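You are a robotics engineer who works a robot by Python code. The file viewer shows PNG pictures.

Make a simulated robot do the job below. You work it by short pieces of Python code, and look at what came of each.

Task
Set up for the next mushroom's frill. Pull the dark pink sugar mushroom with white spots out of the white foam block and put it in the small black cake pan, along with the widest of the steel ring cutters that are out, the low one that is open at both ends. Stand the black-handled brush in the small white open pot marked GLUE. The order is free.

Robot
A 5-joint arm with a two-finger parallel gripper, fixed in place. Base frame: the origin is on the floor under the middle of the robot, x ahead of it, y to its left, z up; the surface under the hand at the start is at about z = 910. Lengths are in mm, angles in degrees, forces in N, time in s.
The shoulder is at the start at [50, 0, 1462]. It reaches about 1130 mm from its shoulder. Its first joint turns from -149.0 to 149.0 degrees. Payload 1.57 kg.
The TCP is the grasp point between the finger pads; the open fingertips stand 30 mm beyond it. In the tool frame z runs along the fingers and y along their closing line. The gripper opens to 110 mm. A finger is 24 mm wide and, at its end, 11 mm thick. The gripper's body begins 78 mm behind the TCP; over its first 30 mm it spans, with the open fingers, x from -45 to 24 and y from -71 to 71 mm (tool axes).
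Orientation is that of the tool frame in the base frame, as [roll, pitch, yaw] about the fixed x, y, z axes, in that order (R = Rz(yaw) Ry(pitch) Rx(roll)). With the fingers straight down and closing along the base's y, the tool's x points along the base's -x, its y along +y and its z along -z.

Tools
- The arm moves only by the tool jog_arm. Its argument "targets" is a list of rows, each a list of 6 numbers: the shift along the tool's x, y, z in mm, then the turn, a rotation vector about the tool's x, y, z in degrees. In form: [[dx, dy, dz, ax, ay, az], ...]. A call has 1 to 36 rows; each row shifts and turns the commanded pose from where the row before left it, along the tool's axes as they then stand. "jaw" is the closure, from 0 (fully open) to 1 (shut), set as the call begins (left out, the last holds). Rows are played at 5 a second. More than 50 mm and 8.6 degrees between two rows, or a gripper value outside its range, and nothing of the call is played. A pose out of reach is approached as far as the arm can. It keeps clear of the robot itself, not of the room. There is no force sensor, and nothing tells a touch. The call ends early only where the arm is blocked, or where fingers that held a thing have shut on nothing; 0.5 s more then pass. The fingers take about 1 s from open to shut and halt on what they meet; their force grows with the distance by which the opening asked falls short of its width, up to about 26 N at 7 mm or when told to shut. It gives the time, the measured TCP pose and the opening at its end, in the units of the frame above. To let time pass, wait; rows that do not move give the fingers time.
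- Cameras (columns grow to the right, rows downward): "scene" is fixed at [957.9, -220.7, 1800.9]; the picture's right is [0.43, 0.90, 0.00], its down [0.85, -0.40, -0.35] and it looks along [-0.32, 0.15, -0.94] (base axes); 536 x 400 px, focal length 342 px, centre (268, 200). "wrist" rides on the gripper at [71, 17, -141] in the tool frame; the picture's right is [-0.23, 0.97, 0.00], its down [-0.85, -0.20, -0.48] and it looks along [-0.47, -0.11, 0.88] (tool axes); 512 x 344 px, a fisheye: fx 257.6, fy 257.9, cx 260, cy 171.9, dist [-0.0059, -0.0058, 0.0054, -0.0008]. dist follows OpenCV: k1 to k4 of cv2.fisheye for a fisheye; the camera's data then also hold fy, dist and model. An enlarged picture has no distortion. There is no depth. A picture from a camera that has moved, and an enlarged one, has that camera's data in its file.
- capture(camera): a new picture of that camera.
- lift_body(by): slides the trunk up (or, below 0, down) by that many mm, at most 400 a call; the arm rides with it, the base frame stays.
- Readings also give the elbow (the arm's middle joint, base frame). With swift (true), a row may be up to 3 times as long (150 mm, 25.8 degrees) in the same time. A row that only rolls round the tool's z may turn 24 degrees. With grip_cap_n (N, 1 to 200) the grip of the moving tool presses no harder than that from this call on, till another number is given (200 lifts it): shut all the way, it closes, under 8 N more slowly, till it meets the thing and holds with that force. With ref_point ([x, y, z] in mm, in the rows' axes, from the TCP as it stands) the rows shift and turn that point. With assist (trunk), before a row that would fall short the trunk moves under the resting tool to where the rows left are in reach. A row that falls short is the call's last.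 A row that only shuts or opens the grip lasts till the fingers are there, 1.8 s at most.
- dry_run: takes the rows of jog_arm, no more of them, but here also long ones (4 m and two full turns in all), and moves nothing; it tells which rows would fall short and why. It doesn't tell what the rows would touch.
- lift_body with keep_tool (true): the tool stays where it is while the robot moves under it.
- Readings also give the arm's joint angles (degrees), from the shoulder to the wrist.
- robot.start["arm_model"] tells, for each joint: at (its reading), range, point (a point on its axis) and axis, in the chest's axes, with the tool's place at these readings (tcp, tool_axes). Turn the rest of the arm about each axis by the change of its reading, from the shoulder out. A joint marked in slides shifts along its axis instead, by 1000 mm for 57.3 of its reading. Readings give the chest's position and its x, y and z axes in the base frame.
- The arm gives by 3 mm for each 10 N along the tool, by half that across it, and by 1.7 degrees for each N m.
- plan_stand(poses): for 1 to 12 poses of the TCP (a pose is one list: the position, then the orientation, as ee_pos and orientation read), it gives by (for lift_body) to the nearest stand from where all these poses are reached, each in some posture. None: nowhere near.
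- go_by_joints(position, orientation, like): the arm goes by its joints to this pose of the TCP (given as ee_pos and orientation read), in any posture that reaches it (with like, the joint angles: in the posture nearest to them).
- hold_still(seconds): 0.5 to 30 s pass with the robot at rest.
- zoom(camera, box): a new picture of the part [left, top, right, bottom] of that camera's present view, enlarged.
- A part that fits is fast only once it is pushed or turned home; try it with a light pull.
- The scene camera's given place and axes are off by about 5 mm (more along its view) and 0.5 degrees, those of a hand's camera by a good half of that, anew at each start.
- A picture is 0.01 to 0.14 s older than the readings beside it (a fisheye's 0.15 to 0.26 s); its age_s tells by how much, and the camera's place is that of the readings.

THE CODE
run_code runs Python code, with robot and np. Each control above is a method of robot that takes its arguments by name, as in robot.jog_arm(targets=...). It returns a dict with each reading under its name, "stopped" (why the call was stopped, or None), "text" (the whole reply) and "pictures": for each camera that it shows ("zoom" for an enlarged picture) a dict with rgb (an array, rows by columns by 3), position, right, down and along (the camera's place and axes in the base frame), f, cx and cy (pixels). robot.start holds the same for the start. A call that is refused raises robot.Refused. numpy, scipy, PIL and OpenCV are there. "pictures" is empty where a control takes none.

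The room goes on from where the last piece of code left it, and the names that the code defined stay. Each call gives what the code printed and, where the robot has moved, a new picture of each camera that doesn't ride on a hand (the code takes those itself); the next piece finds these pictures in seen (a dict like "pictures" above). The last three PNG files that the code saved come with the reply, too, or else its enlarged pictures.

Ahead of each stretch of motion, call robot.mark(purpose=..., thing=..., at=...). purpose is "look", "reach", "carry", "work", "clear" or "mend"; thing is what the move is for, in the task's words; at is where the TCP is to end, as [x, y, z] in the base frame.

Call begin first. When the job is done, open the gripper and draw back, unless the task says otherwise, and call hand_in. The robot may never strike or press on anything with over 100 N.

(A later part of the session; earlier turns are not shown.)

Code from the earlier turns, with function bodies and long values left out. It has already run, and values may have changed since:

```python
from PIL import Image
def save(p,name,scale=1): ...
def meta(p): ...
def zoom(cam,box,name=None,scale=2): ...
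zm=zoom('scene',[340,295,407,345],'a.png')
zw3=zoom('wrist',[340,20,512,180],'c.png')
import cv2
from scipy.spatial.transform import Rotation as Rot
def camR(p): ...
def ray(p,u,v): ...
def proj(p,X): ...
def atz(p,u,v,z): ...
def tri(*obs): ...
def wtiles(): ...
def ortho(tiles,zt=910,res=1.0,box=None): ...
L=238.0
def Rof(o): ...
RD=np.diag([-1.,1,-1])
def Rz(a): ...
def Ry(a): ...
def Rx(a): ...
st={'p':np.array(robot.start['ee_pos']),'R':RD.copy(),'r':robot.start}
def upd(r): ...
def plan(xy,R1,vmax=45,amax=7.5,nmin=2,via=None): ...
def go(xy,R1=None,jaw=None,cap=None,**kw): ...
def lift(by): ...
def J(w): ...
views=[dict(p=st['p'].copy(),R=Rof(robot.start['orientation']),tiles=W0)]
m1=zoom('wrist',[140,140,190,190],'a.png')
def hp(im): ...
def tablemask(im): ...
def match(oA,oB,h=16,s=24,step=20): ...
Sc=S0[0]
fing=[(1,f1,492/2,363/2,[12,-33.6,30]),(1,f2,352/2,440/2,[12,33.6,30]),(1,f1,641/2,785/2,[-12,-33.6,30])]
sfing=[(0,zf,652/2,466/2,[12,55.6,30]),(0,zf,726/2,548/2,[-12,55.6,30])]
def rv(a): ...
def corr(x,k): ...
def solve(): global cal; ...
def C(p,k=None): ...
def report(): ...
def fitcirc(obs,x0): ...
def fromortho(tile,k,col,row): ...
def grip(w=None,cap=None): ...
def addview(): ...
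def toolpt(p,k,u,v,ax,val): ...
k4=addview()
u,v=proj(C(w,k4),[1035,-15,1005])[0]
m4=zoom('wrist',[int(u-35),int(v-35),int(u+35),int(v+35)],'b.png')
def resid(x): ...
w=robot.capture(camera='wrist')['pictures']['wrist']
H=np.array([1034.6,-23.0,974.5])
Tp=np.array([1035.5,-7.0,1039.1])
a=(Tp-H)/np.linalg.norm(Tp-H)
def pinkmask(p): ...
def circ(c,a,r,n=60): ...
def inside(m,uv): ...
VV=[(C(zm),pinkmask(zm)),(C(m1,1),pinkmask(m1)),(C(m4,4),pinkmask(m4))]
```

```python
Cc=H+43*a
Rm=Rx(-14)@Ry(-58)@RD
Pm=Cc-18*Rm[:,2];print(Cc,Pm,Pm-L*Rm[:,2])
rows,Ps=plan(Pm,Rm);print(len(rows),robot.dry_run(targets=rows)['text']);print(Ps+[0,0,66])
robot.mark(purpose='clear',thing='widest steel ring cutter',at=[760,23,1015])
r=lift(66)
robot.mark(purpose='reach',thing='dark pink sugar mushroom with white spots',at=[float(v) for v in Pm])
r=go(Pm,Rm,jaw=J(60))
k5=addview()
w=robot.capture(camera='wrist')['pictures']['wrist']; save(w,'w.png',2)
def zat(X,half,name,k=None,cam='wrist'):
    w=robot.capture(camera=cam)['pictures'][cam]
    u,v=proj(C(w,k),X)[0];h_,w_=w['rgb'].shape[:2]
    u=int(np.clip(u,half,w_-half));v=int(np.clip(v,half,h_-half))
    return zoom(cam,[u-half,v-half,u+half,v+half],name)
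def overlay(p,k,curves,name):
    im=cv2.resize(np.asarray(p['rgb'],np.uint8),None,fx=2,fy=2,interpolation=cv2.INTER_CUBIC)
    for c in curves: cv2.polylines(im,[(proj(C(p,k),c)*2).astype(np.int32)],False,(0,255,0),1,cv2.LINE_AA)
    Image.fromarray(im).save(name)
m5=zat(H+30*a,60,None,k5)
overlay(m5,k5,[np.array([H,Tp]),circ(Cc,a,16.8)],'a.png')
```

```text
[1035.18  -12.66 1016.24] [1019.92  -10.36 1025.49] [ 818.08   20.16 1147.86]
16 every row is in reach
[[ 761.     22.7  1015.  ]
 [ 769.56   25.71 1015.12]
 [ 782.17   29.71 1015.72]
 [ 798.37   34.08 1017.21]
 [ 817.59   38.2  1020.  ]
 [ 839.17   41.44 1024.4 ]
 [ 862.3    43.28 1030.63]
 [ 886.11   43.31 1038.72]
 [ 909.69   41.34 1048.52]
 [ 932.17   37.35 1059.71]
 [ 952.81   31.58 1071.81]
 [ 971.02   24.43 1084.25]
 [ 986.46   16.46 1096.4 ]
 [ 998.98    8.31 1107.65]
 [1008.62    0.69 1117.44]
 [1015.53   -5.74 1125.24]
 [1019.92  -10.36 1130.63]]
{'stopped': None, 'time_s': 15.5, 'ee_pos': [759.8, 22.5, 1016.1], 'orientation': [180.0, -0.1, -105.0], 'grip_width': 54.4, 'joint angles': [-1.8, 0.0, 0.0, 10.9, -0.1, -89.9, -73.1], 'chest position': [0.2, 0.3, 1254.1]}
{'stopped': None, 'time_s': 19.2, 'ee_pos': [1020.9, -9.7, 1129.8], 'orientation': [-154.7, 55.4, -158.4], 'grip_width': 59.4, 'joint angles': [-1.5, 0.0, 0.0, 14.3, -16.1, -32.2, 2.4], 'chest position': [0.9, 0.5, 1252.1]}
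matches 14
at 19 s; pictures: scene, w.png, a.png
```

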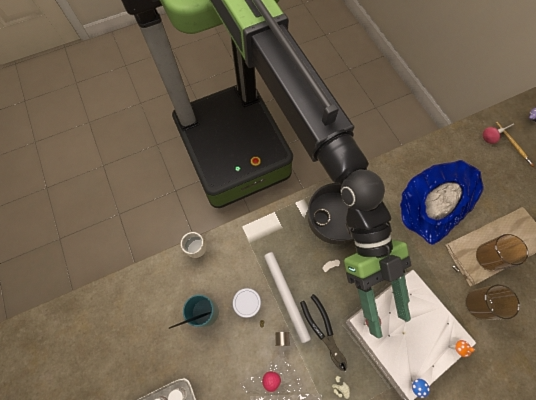

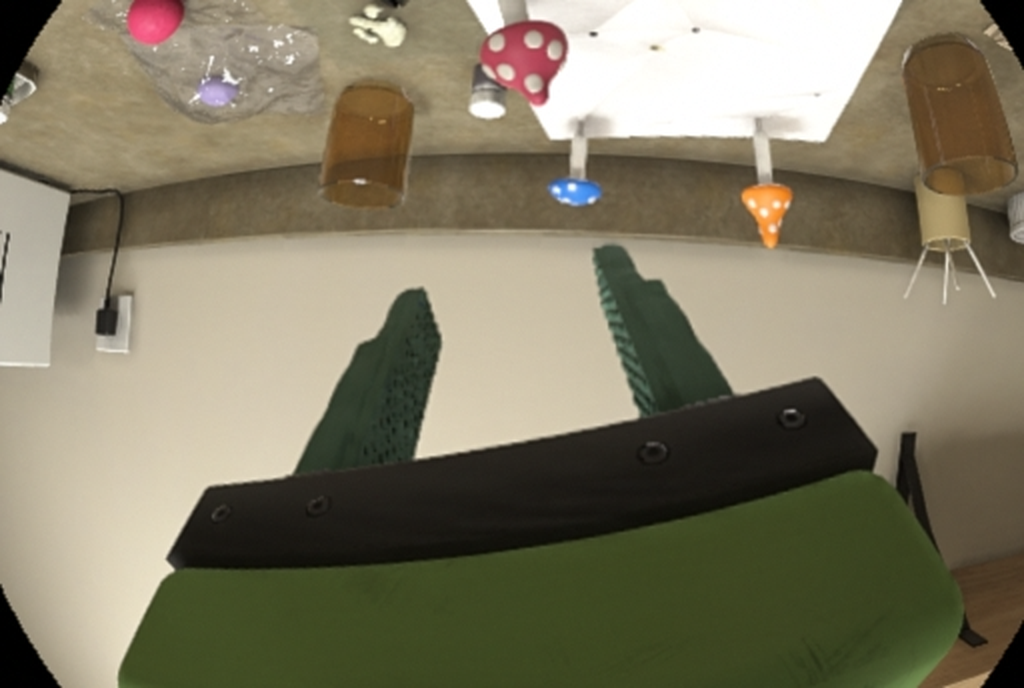

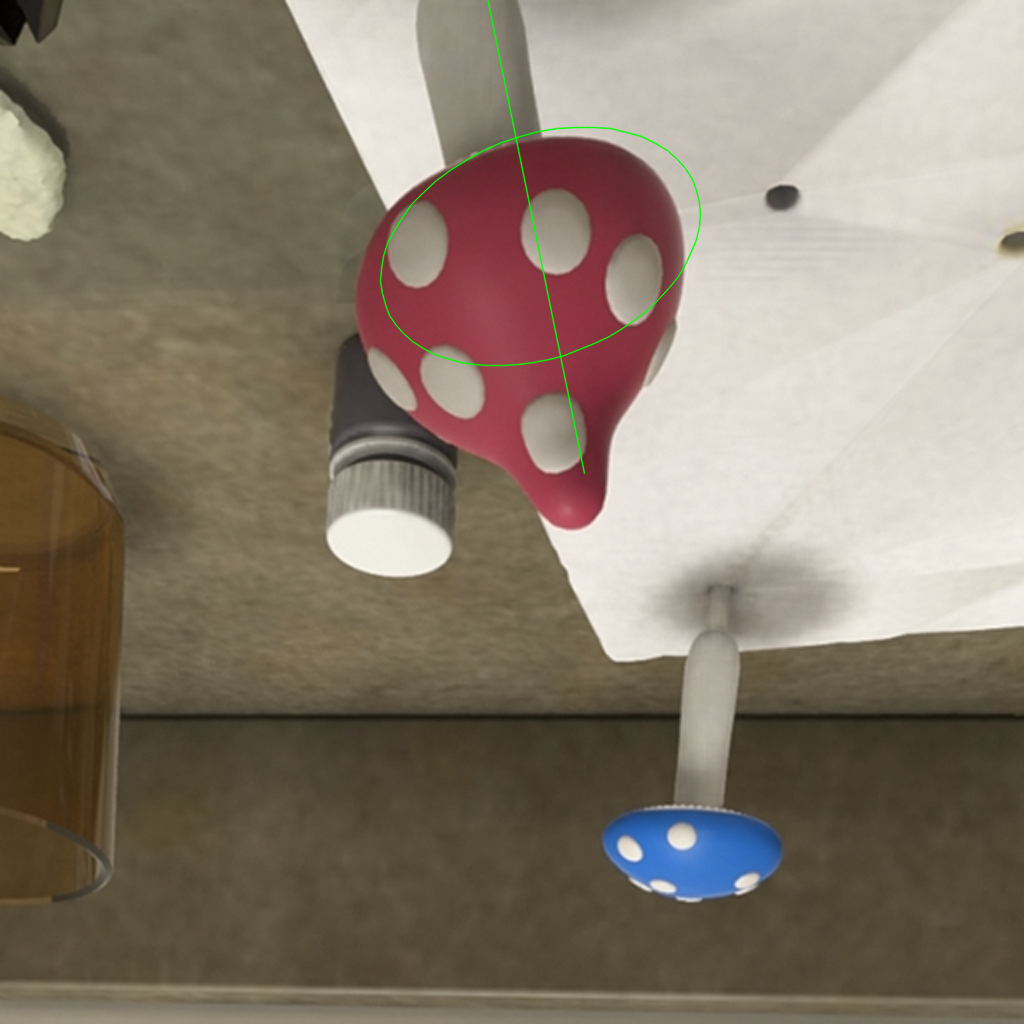

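```python
r=lift(Pm[2]-st['p'][2])
def quickview():
    w=robot.capture(camera='wrist')['pictures']['wrist']; save(w,'w.png',2)
    views.append(dict(p=st['p'].copy(),R=Rof(st['r']['orientation']),tiles=[w],m=np.zeros((0,5))));return len(views)-1,w
k6,w=quickview()
m6=zat(H+30*a,70,None,k6)
V=views[k6]
overlay(m6,k6,[np.array([H,Tp]),circ(Cc,a,16.8)],'a.png')
print('cap in tool',V['R'].T@(Cc-V['p']))
s6=zoom('scene',[340,295,407,345],'b.png')
```

```text
{'stopped': None, 'time_s': 20.9, 'ee_pos': [1021.2, -9.9, 1028.1], 'orientation': [-154.7, 55.4, -158.6], 'grip_width': 59.4, 'joint angles': [-1.5, 0.0, 0.0, 14.3, -16.2, -32.3, 2.4], 'chest position': [0.2, -0.0, 1149.3]}
cap in tool [ 2.95  0.17 18.31]
at 21 s; pictures: scene, w.png, a.png, b.png
```

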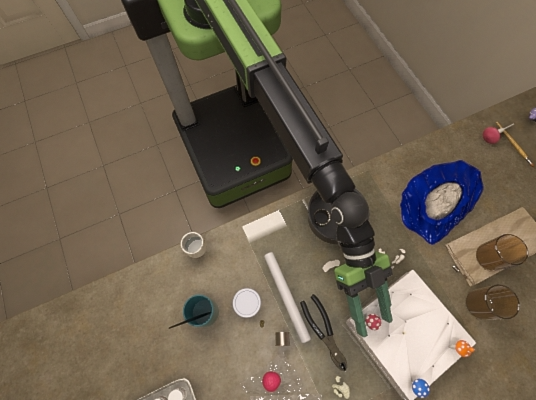

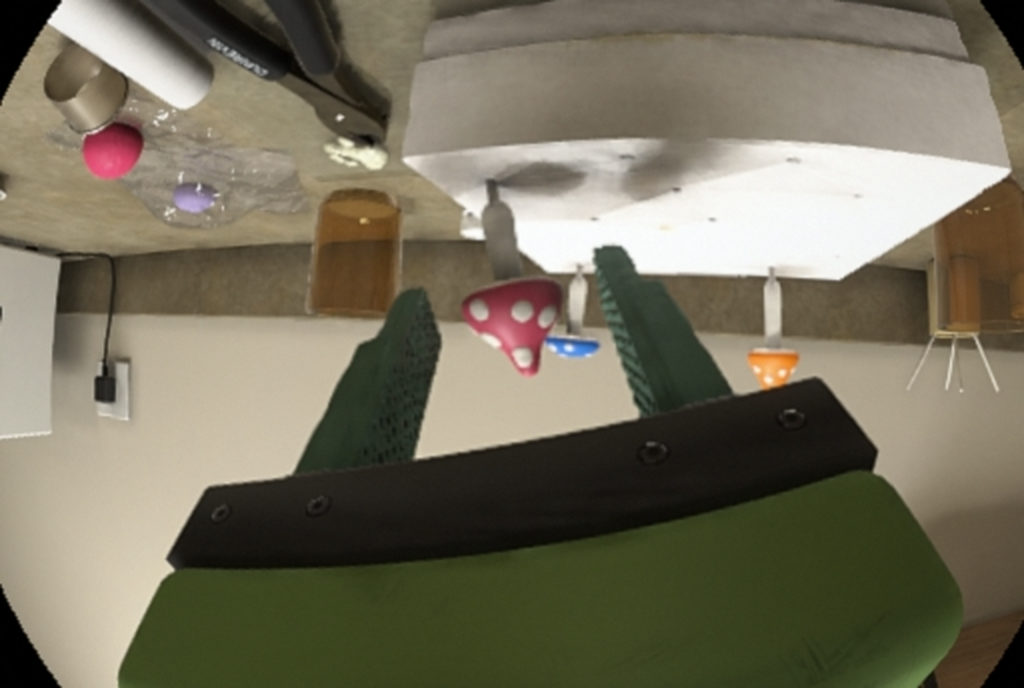

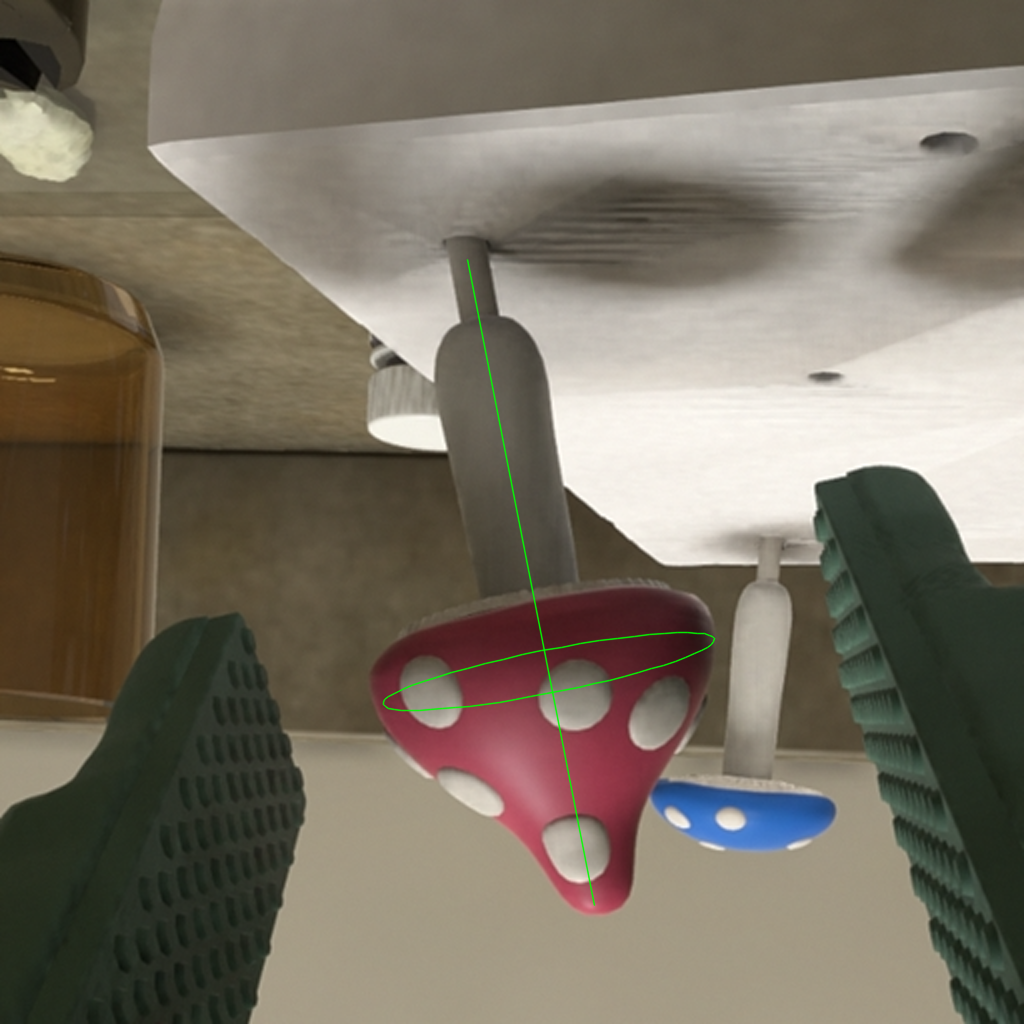

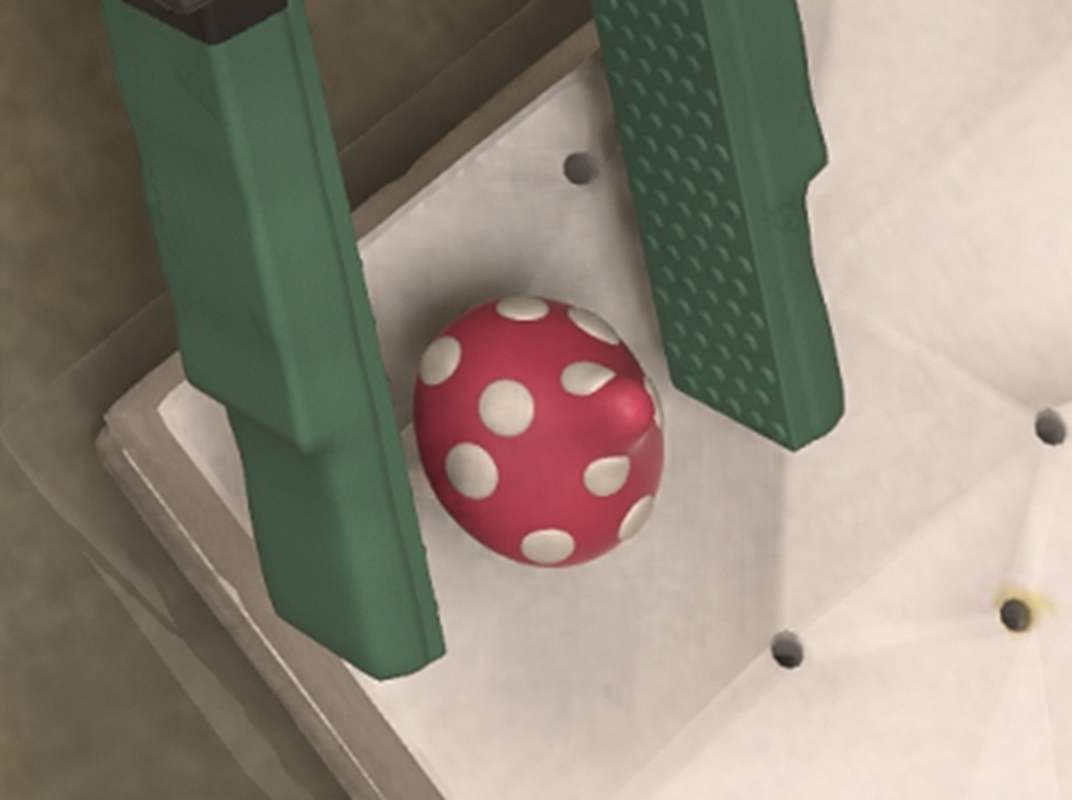

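```python
r=grip(cap=12)
k7,w=quickview()
m7=zat(H+30*a,70,None,k7)
V=views[k7]
overlay(m7,k7,[np.array([H,Tp]),circ(Cc,a,16.8)],'a.png')
capT=V['R'].T@(Cc-V['p']);aT=V['R'].T@a
print('cap in tool',capT,aT)
s6=zoom('scene',[340,295,407,345],'b.png')
```

```text
{'stopped': None, 'time_s': 22.7, 'ee_pos': [1020.9, -10.0, 1028.2], 'orientation': [-154.7, 55.5, -158.6], 'grip_width': 33.3, 'joint angles': [-1.5, 0.0, 0.0, 14.3, -16.1, -32.3, 2.4], 'chest position': [0.2, -0.0, 1149.6]}
cap in tool [ 2.88  0.28 18.6 ] [-0.86 -0.   -0.52]
at 23 s; pictures: scene, w.png, a.png, b.png
```

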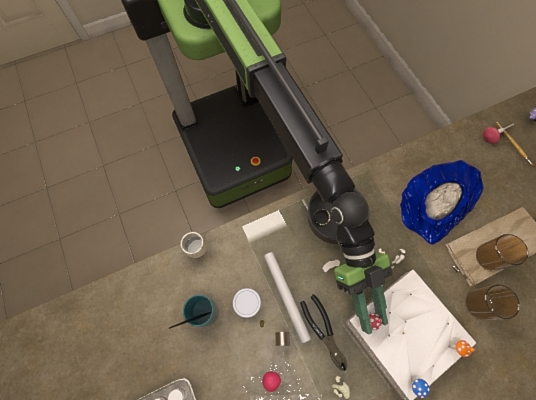

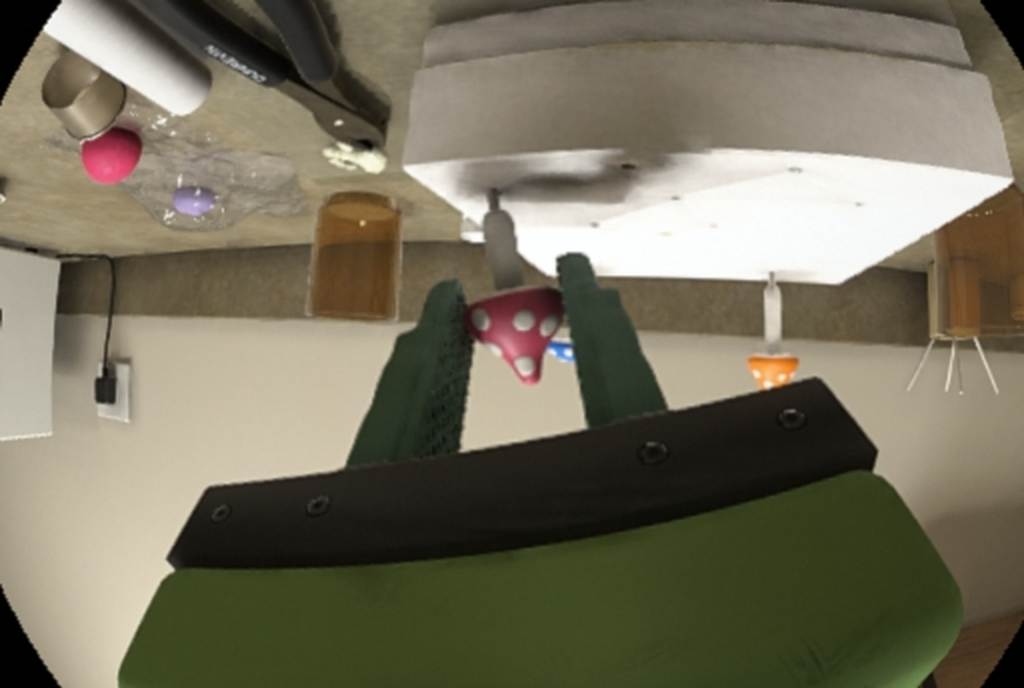

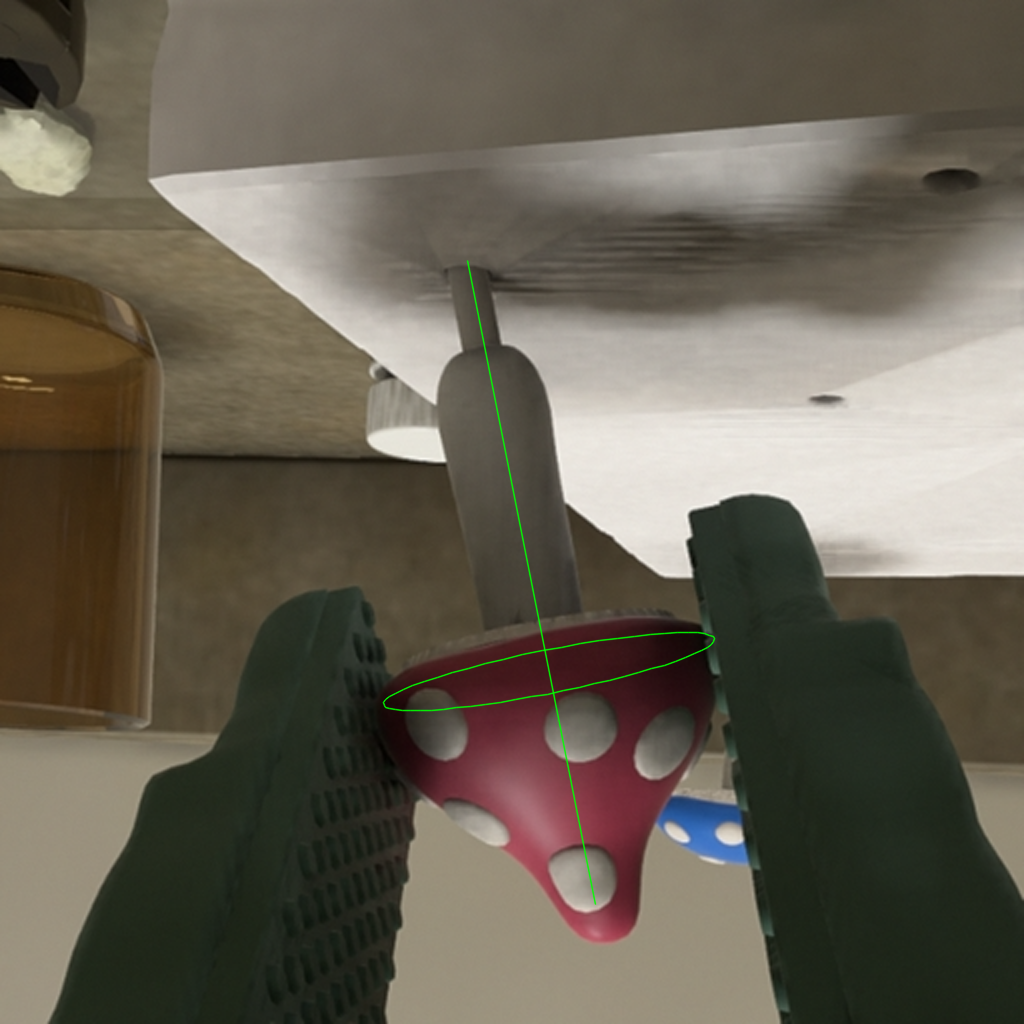

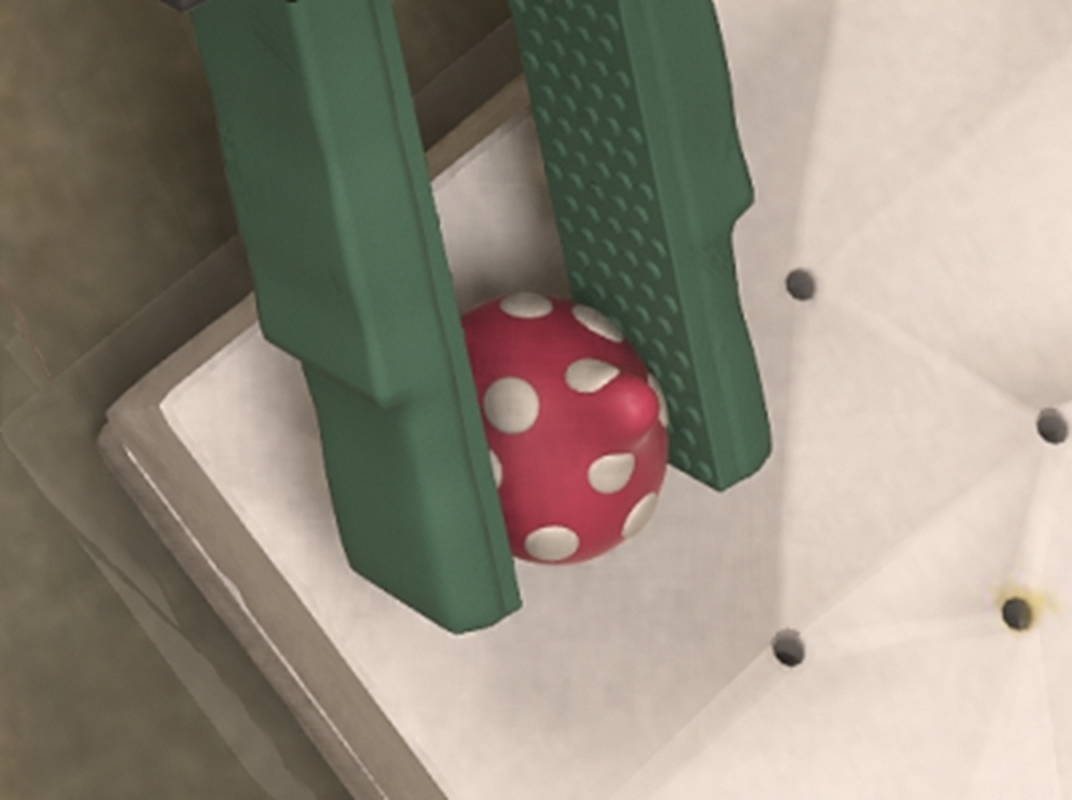

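```python
P_g=st['p'].copy()
robot.mark(purpose='work',thing='dark pink sugar mushroom with white spots',at=[float(v) for v in P_g+45*a])
r=lift(9)
k8,w=quickview()
m8=zat(H+20*a,75,None,k8)
FC=np.array([1014.0,-48.6,973.4])
overlay(m8,k8,[np.array([H,Tp]),circ(Cc,a,16.8),circ(FC,np.array([0,0,1.]),2)],'a.png')
s6=zoom('scene',[340,295,407,345],'b.png')
```

```text
{'stopped': None, 'time_s': 23.5, 'ee_pos': [1019.6, -9.8, 1035.5], 'orientation': [-154.7, 55.3, -158.6], 'grip_width': 34.1, 'joint angles': [-1.5, 0.0, 0.0, 14.3, -16.0, -32.4, 2.3], 'chest position': [-1.0, 0.1, 1157.6]}
at 24 s; pictures: scene, w.png, a.png, b.png
```

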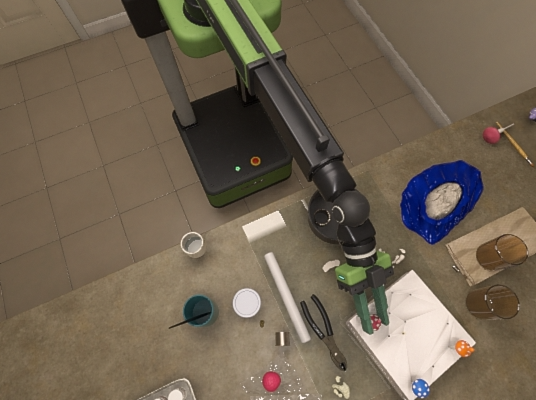

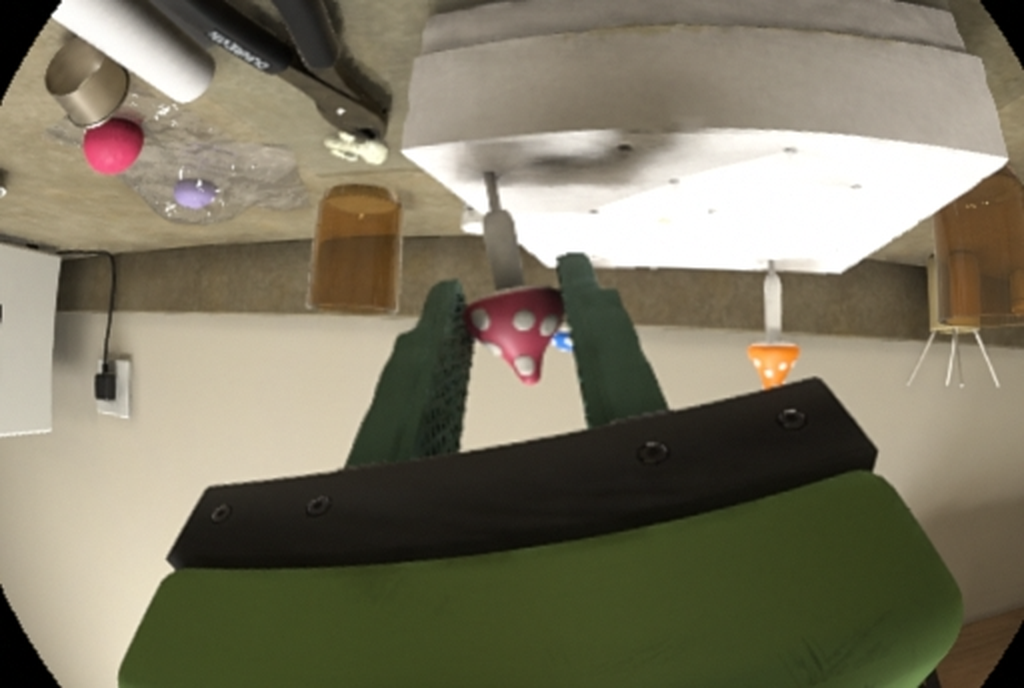

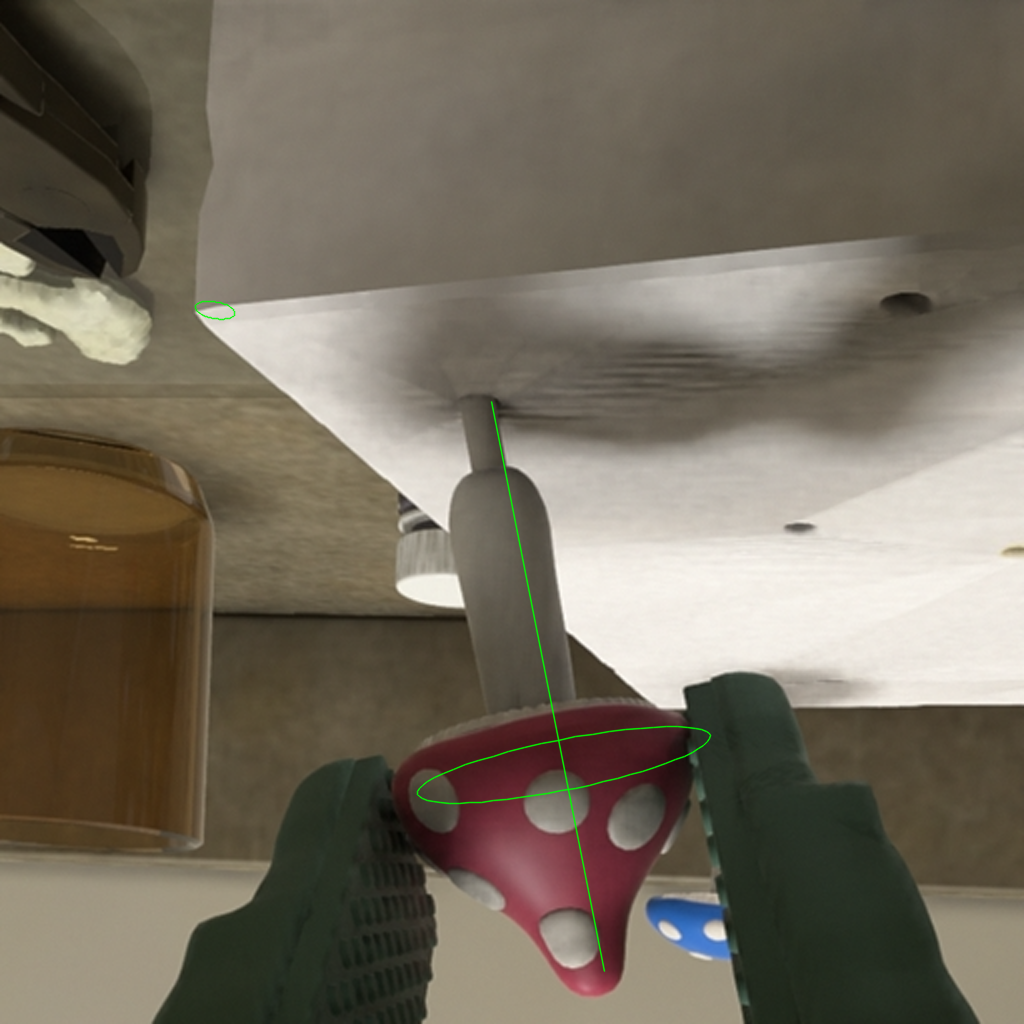

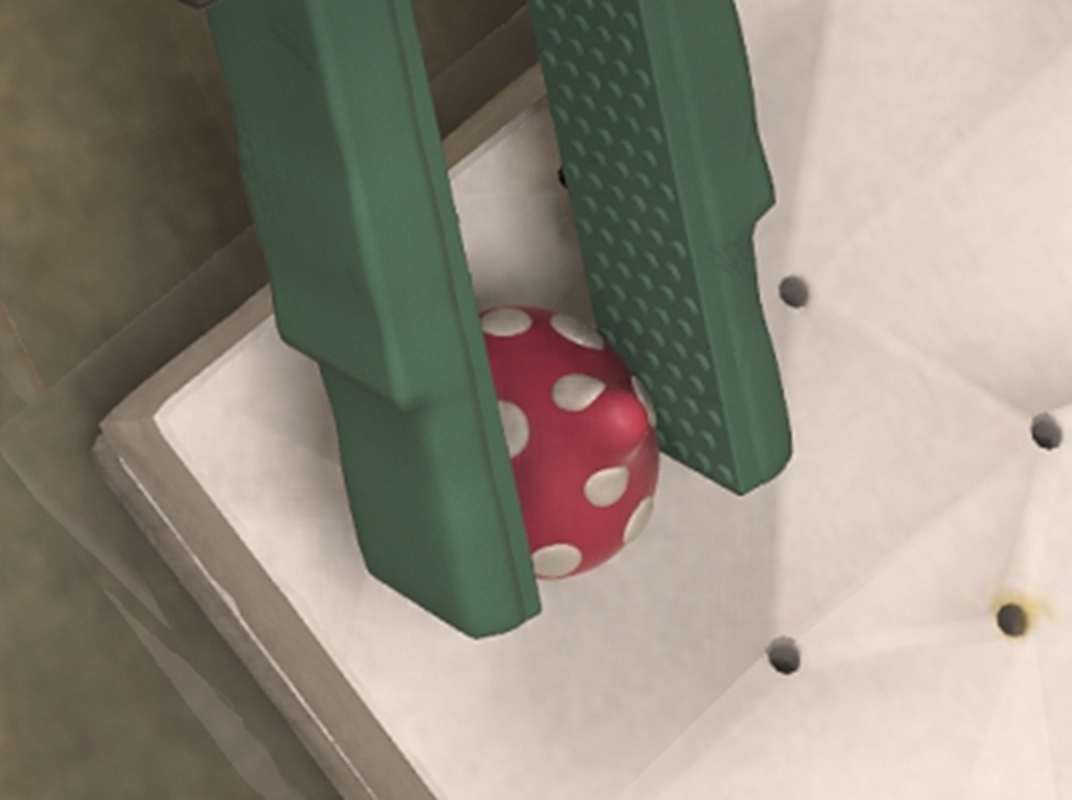

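```python
rr=robot.capture(camera='wrist');print(rr['text']);print({k:v for k,v in rr.items() if k not in ('pictures','text')})
print(meta(w));print(meta(m8))
w=rr['pictures']['wrist'];print(meta(w));save(w,'w.png',2)
m9=zat(H+20*a,75,None,k8)
overlay(m9,k8,[np.array([H,Tp]),circ(Cc,a,16.8),circ(FC,np.array([0,0,1.]),2)],'a.png')
s6=zoom('scene',[340,295,407,345],'b.png')
```

```text
taken
{'stopped': None, 'taken': ''}
{'position': array([ 862.7,    8.9, 1046. ]), 'right': array([ 0.12,  0.99, -0.05]), 'down': array([0.05, 0.05, 1.  ]), 'along': array([ 0.99, -0.12, -0.04]), 'f': 257.6, 'cx': 260.0, 'cy': 171.9, 'fy': 257.9, 'dist': array([-0.01, -0.01,  0.01, -0.  ]), 'model': 'fisheye', 'age_s': 0.23}
{'position': array([ 862.8,    8.9, 1045.9]), 'right': array([ 0.12,  0.99, -0.05]), 'down': array([0.05, 0.05, 1.  ]), 'along': array([ 0.99, -0.12, -0.04]), 'f': 764.3, 'cx': 285.1, 'cy': 474.0, 'age_s': 0.226}
{'position': array([ 862.7,    8.9, 1045.9]), 'right': array([ 0.12,  0.99, -0.05]), 'down': array([0.05, 0.05, 1.  ]), 'along': array([ 0.99, -0.12, -0.04]), 'f': 257.6, 'cx': 260.0, 'cy': 171.9, 'fy': 257.9, 'dist': array([-0.01, -0.01,  0.01, -0.  ]), 'model': 'fisheye', 'age_s': 0.215}
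at 24 s; pictures: w.png, a.png, b.png
```

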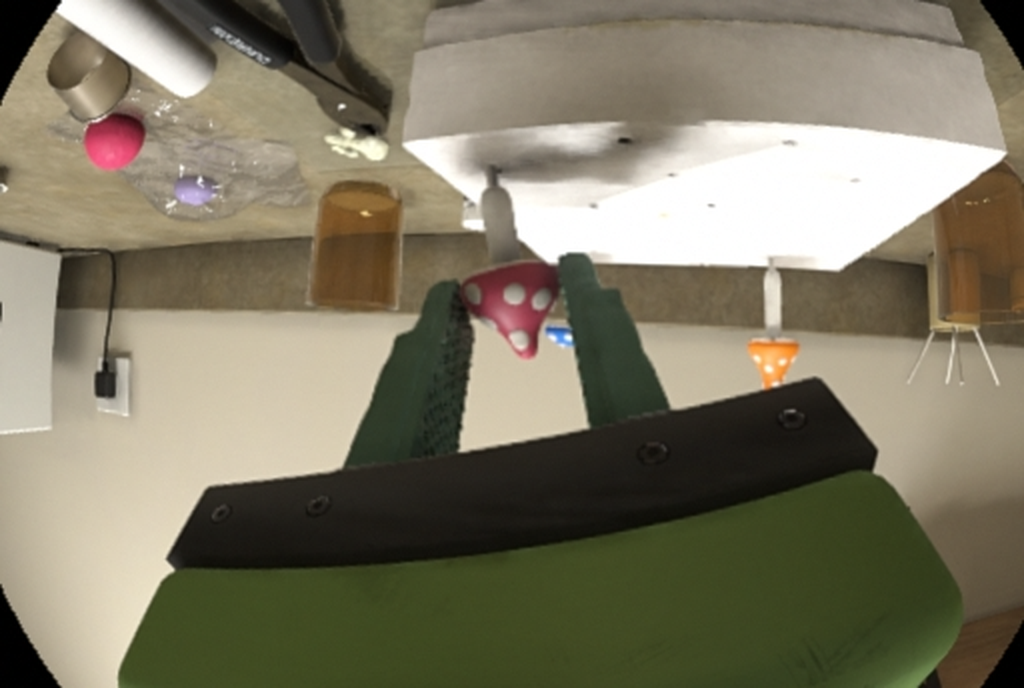

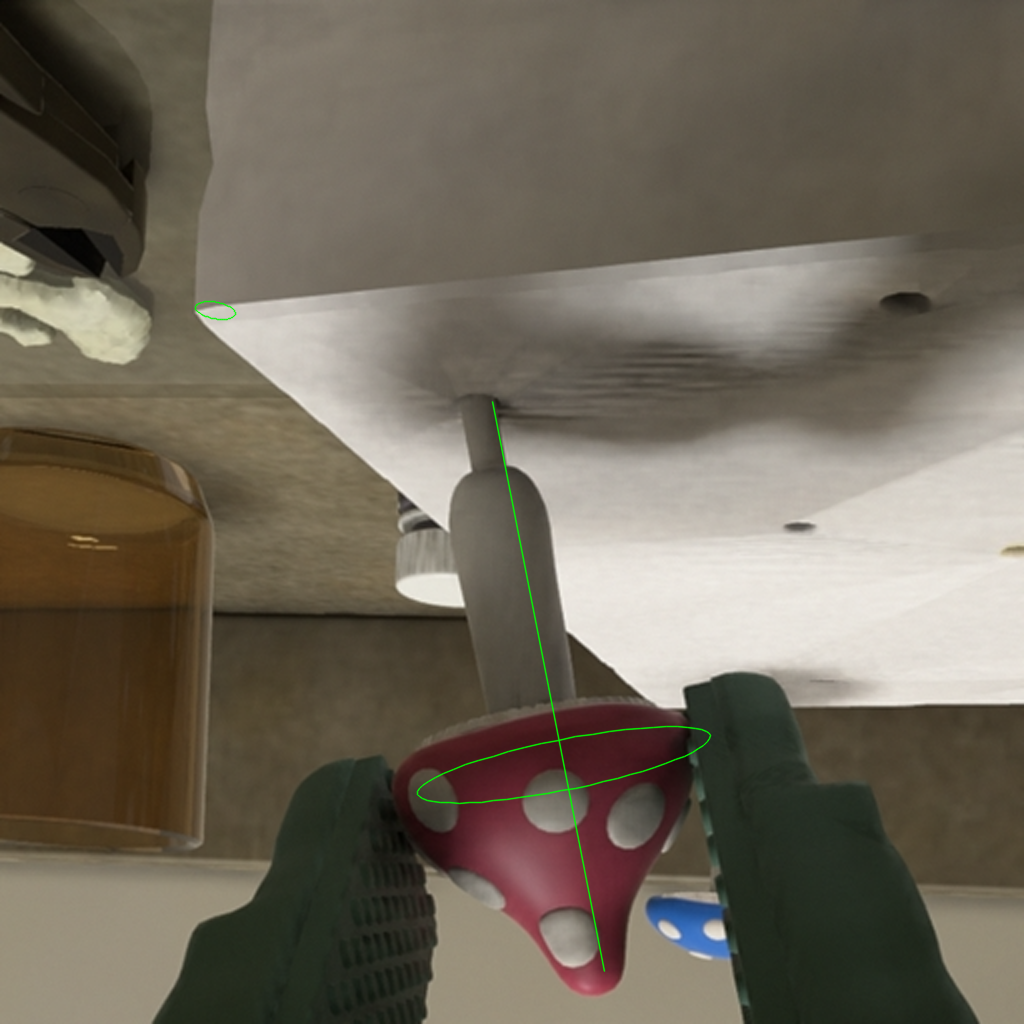

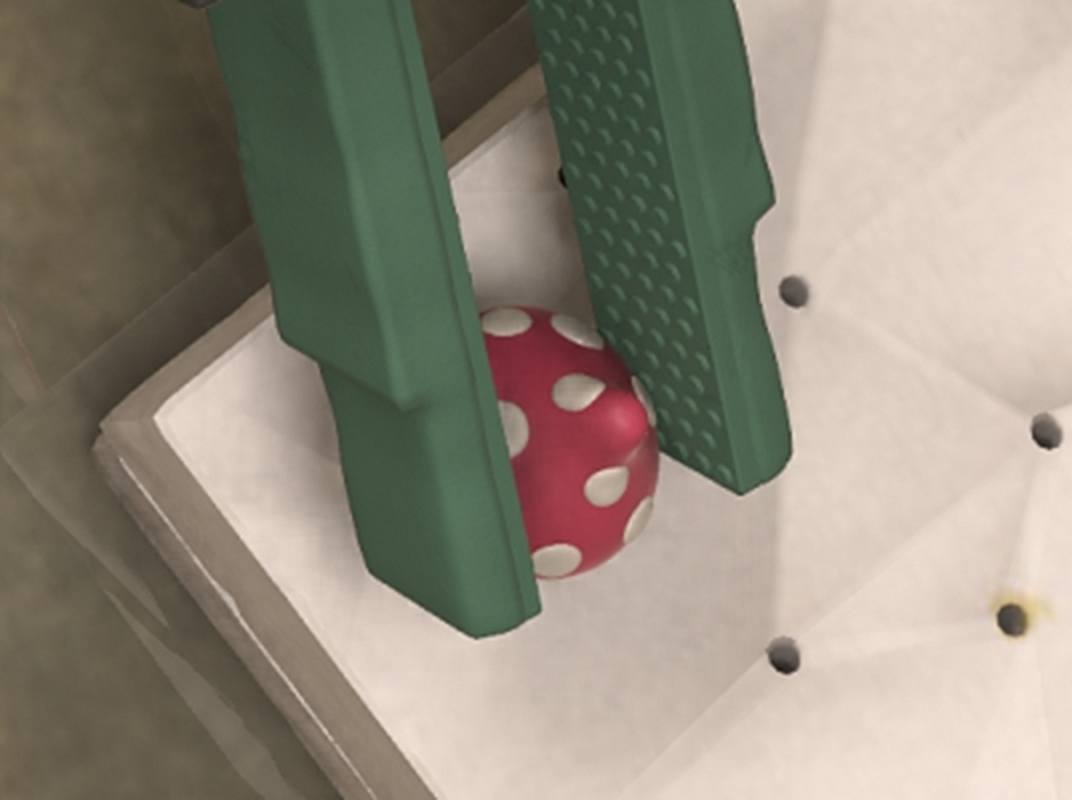

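```python
robot.mark(purpose='mend',thing='dark pink sugar mushroom with white spots',at=[1020.5,-10,1024.5])
r=grip(44,cap=200)
r=lift(-11.5)
r=grip(28.5)
k9,w=quickview()
m9=zat(H+20*a,75,None,k9)
overlay(m9,k9,[np.array([H,Tp]),circ(Cc,a,16.8),circ(FC,np.array([0,0,1.]),2)],'a.png')
s6=zoom('scene',[340,295,407,345],'b.png')
V=views[k9];capT=V['R'].T@(Cc-V['p']);aT=V['R'].T@a
print('cap in tool',capT,aT)
```

```text
{'stopped': None, 'time_s': 24.9, 'ee_pos': [1019.6, -9.7, 1035.4], 'orientation': [-154.6, 55.4, -158.6], 'grip_width': 43.8, 'joint angles': [-1.5, 0.0, 0.0, 14.3, -16.1, -32.3, 2.4], 'chest position': [-1.0, 0.1, 1157.5]}
{'stopped': None, 'time_s': 25.7, 'ee_pos': [1020.3, -9.6, 1023.8], 'orientation': [-154.8, 55.5, -158.4], 'grip_width': 43.8, 'joint angles': [-1.5, 0.0, 0.0, 14.3, -16.1, -32.3, 2.4], 'chest position': [-0.1, 1.0, 1145.6]}
{'stopped': None, 'time_s': 26.5, 'ee_pos': [1020.2, -9.7, 1024.0], 'orientation': [-154.7, 55.5, -158.6], 'grip_width': 32.6, 'joint angles': [-1.5, 0.0, 0.0, 14.3, -16.1, -32.3, 2.4], 'chest position': [-0.1, 1.0, 1145.7]}
cap in tool [-0.89 -1.02 17.08] [-0.86 -0.   -0.52]
at 27 s; pictures: scene, w.png, a.png, b.png
```

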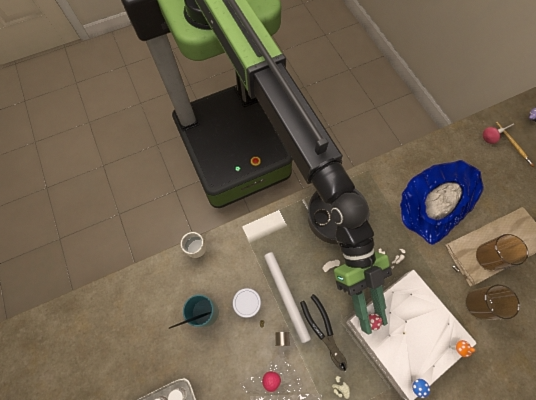

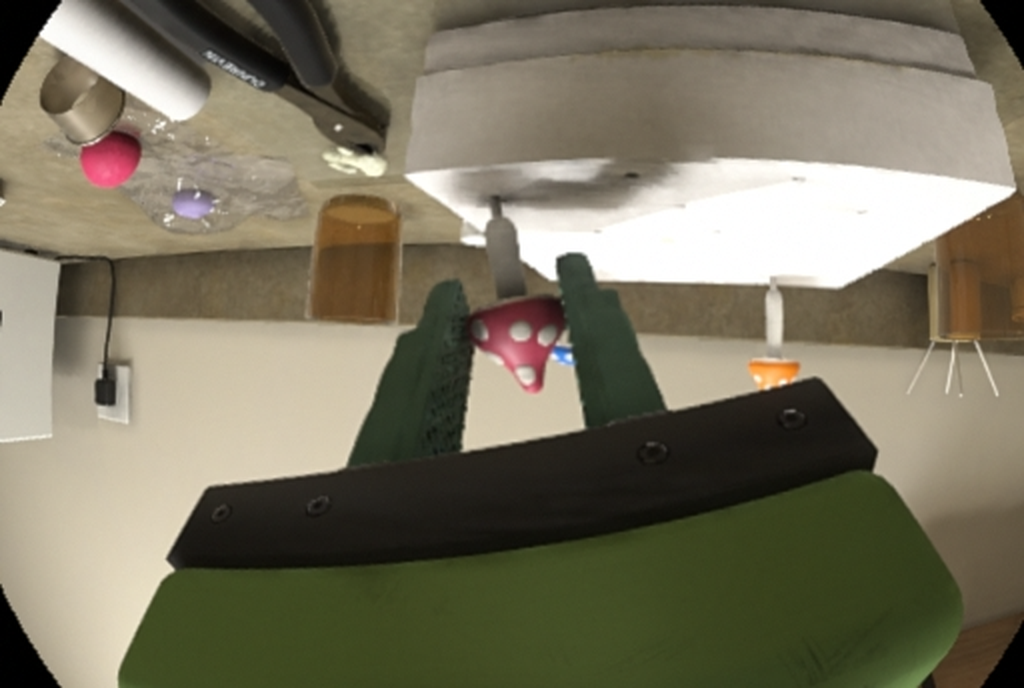

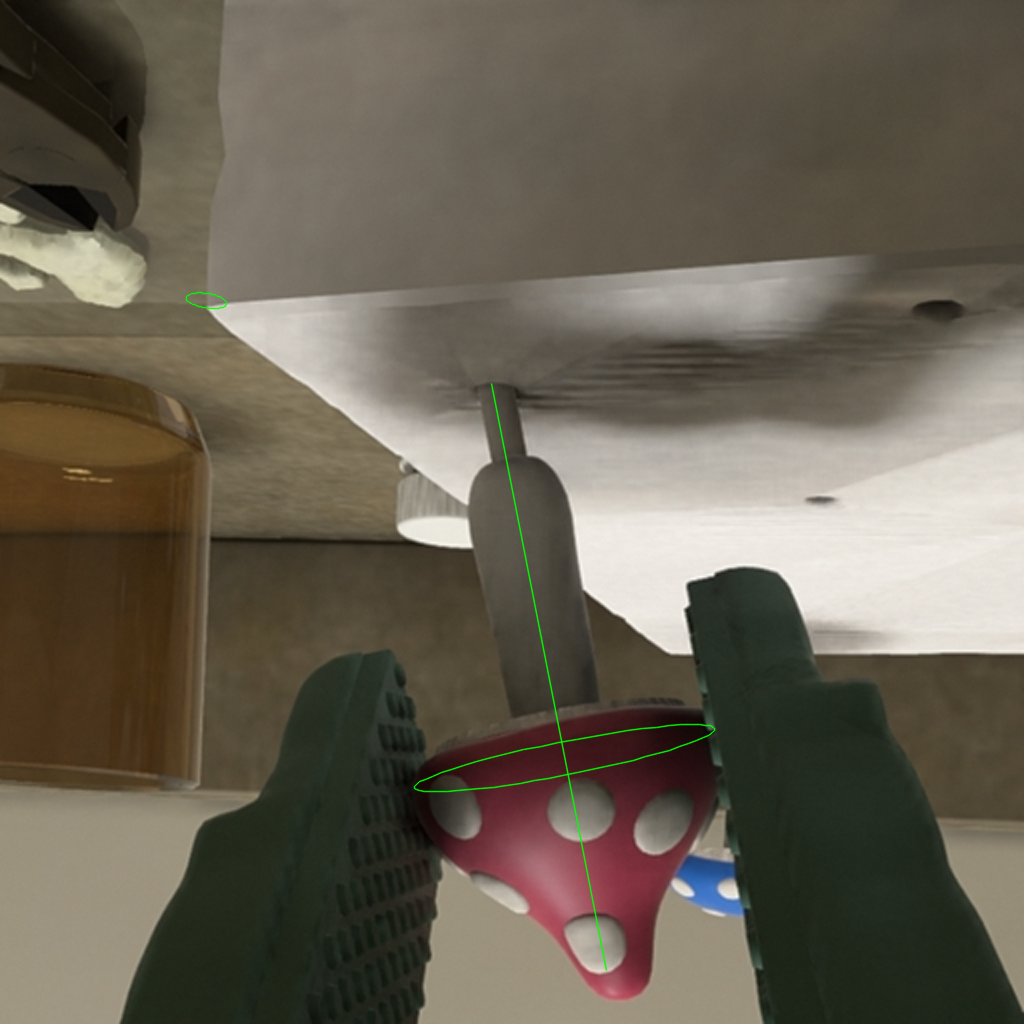

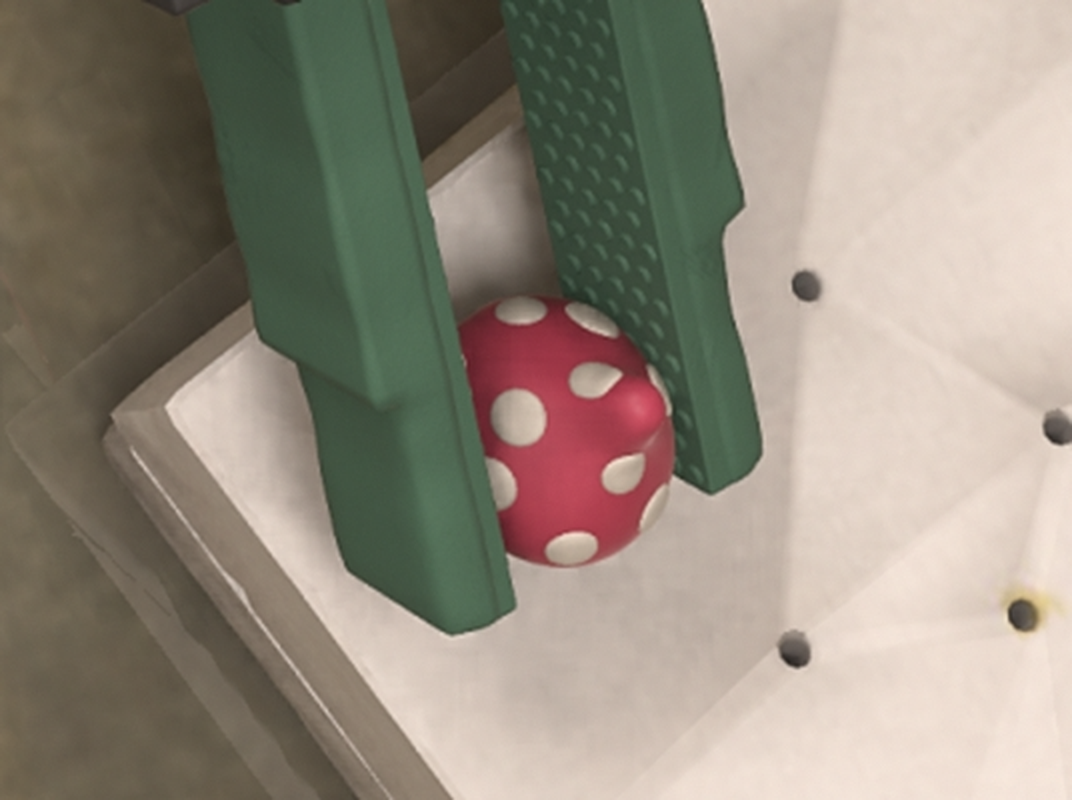

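```python
def rows_from(Ps,Rs):
    return [[float(v) for v in np.r_[Rs[i].T@(Ps[i+1]-Ps[i]),Rot.from_matrix(Rs[i].T@Rs[i+1]).as_rotvec(degrees=True)]] for i in range(len(Ps)-1)]
R0=st['R'];p0=st['p'];cT=np.array([-1.2,0,17.0]);c0=p0+R0@cT;Wz=(p0-L*R0[:,2])[2]
n=14;t=np.arange(n+1)/n;s=0.4*t+0.6*(3*t*t-2*t**3)
Rs=[rv(-43*u*a)@R0 for u in s];Ps=[];ss=[]
for R_ in Rs:
    p=c0-R_@cT;d=(Wz-(p-L*R_[:,2])[2])/a[2];Ps.append(p+d*a);ss.append(d)
print(np.array(ss));print('end',Ps[-1],'W',Ps[-1]-L*Rs[-1][:,2],'cam',Ps[-1]+Rs[-1]@[71,17,-141],'corner',Ps[-1]+Rs[-1]@[24,71,-78])
rows=rows_from(Ps,Rs);d=robot.dry_run(targets=rows)['text'];print(d)
assert 'every row' in d and ss[-1]>30
robot.mark(purpose='work',thing='dark pink sugar mushroom with white spots',at=[float(v) for v in Ps[-1]])
r=upd(robot.jog_arm(targets=rows));st['R']=Rs[-1]
k10,w=quickview()
m10=zat(H+35*a,90,None,k10)
overlay(m10,k10,[np.array([H,Tp]),circ(FC,np.array([0,0,1.]),2)],'a.png')
s6=zoom('scene',[340,295,407,345],'b.png')
```

```text
[ 0.    1.52  3.68  6.37  9.48 12.88 16.45 20.06 23.58 26.91 29.95 32.61
 34.83 36.55 37.72]
end [1024.79    9.39 1058.08] W [ 877.76  174.4  1146.37] cam [ 921.48  128.96 1042.63] corner [1015.62  117.   1051.95]
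every row is in reach
{'stopped': None, 'time_s': 29.7, 'ee_pos': [1026.1, 7.6, 1057.6], 'orientation': [-153.5, 65.6, 160.7], 'grip_width': 32.6, 'joint angles': [-11.8, 0.0, 0.0, 18.6, -65.2, -62.2, 66.4], 'chest position': [0.0, 1.1, 1145.7]}
at 30 s; pictures: scene, w.png, a.png, b.png
```

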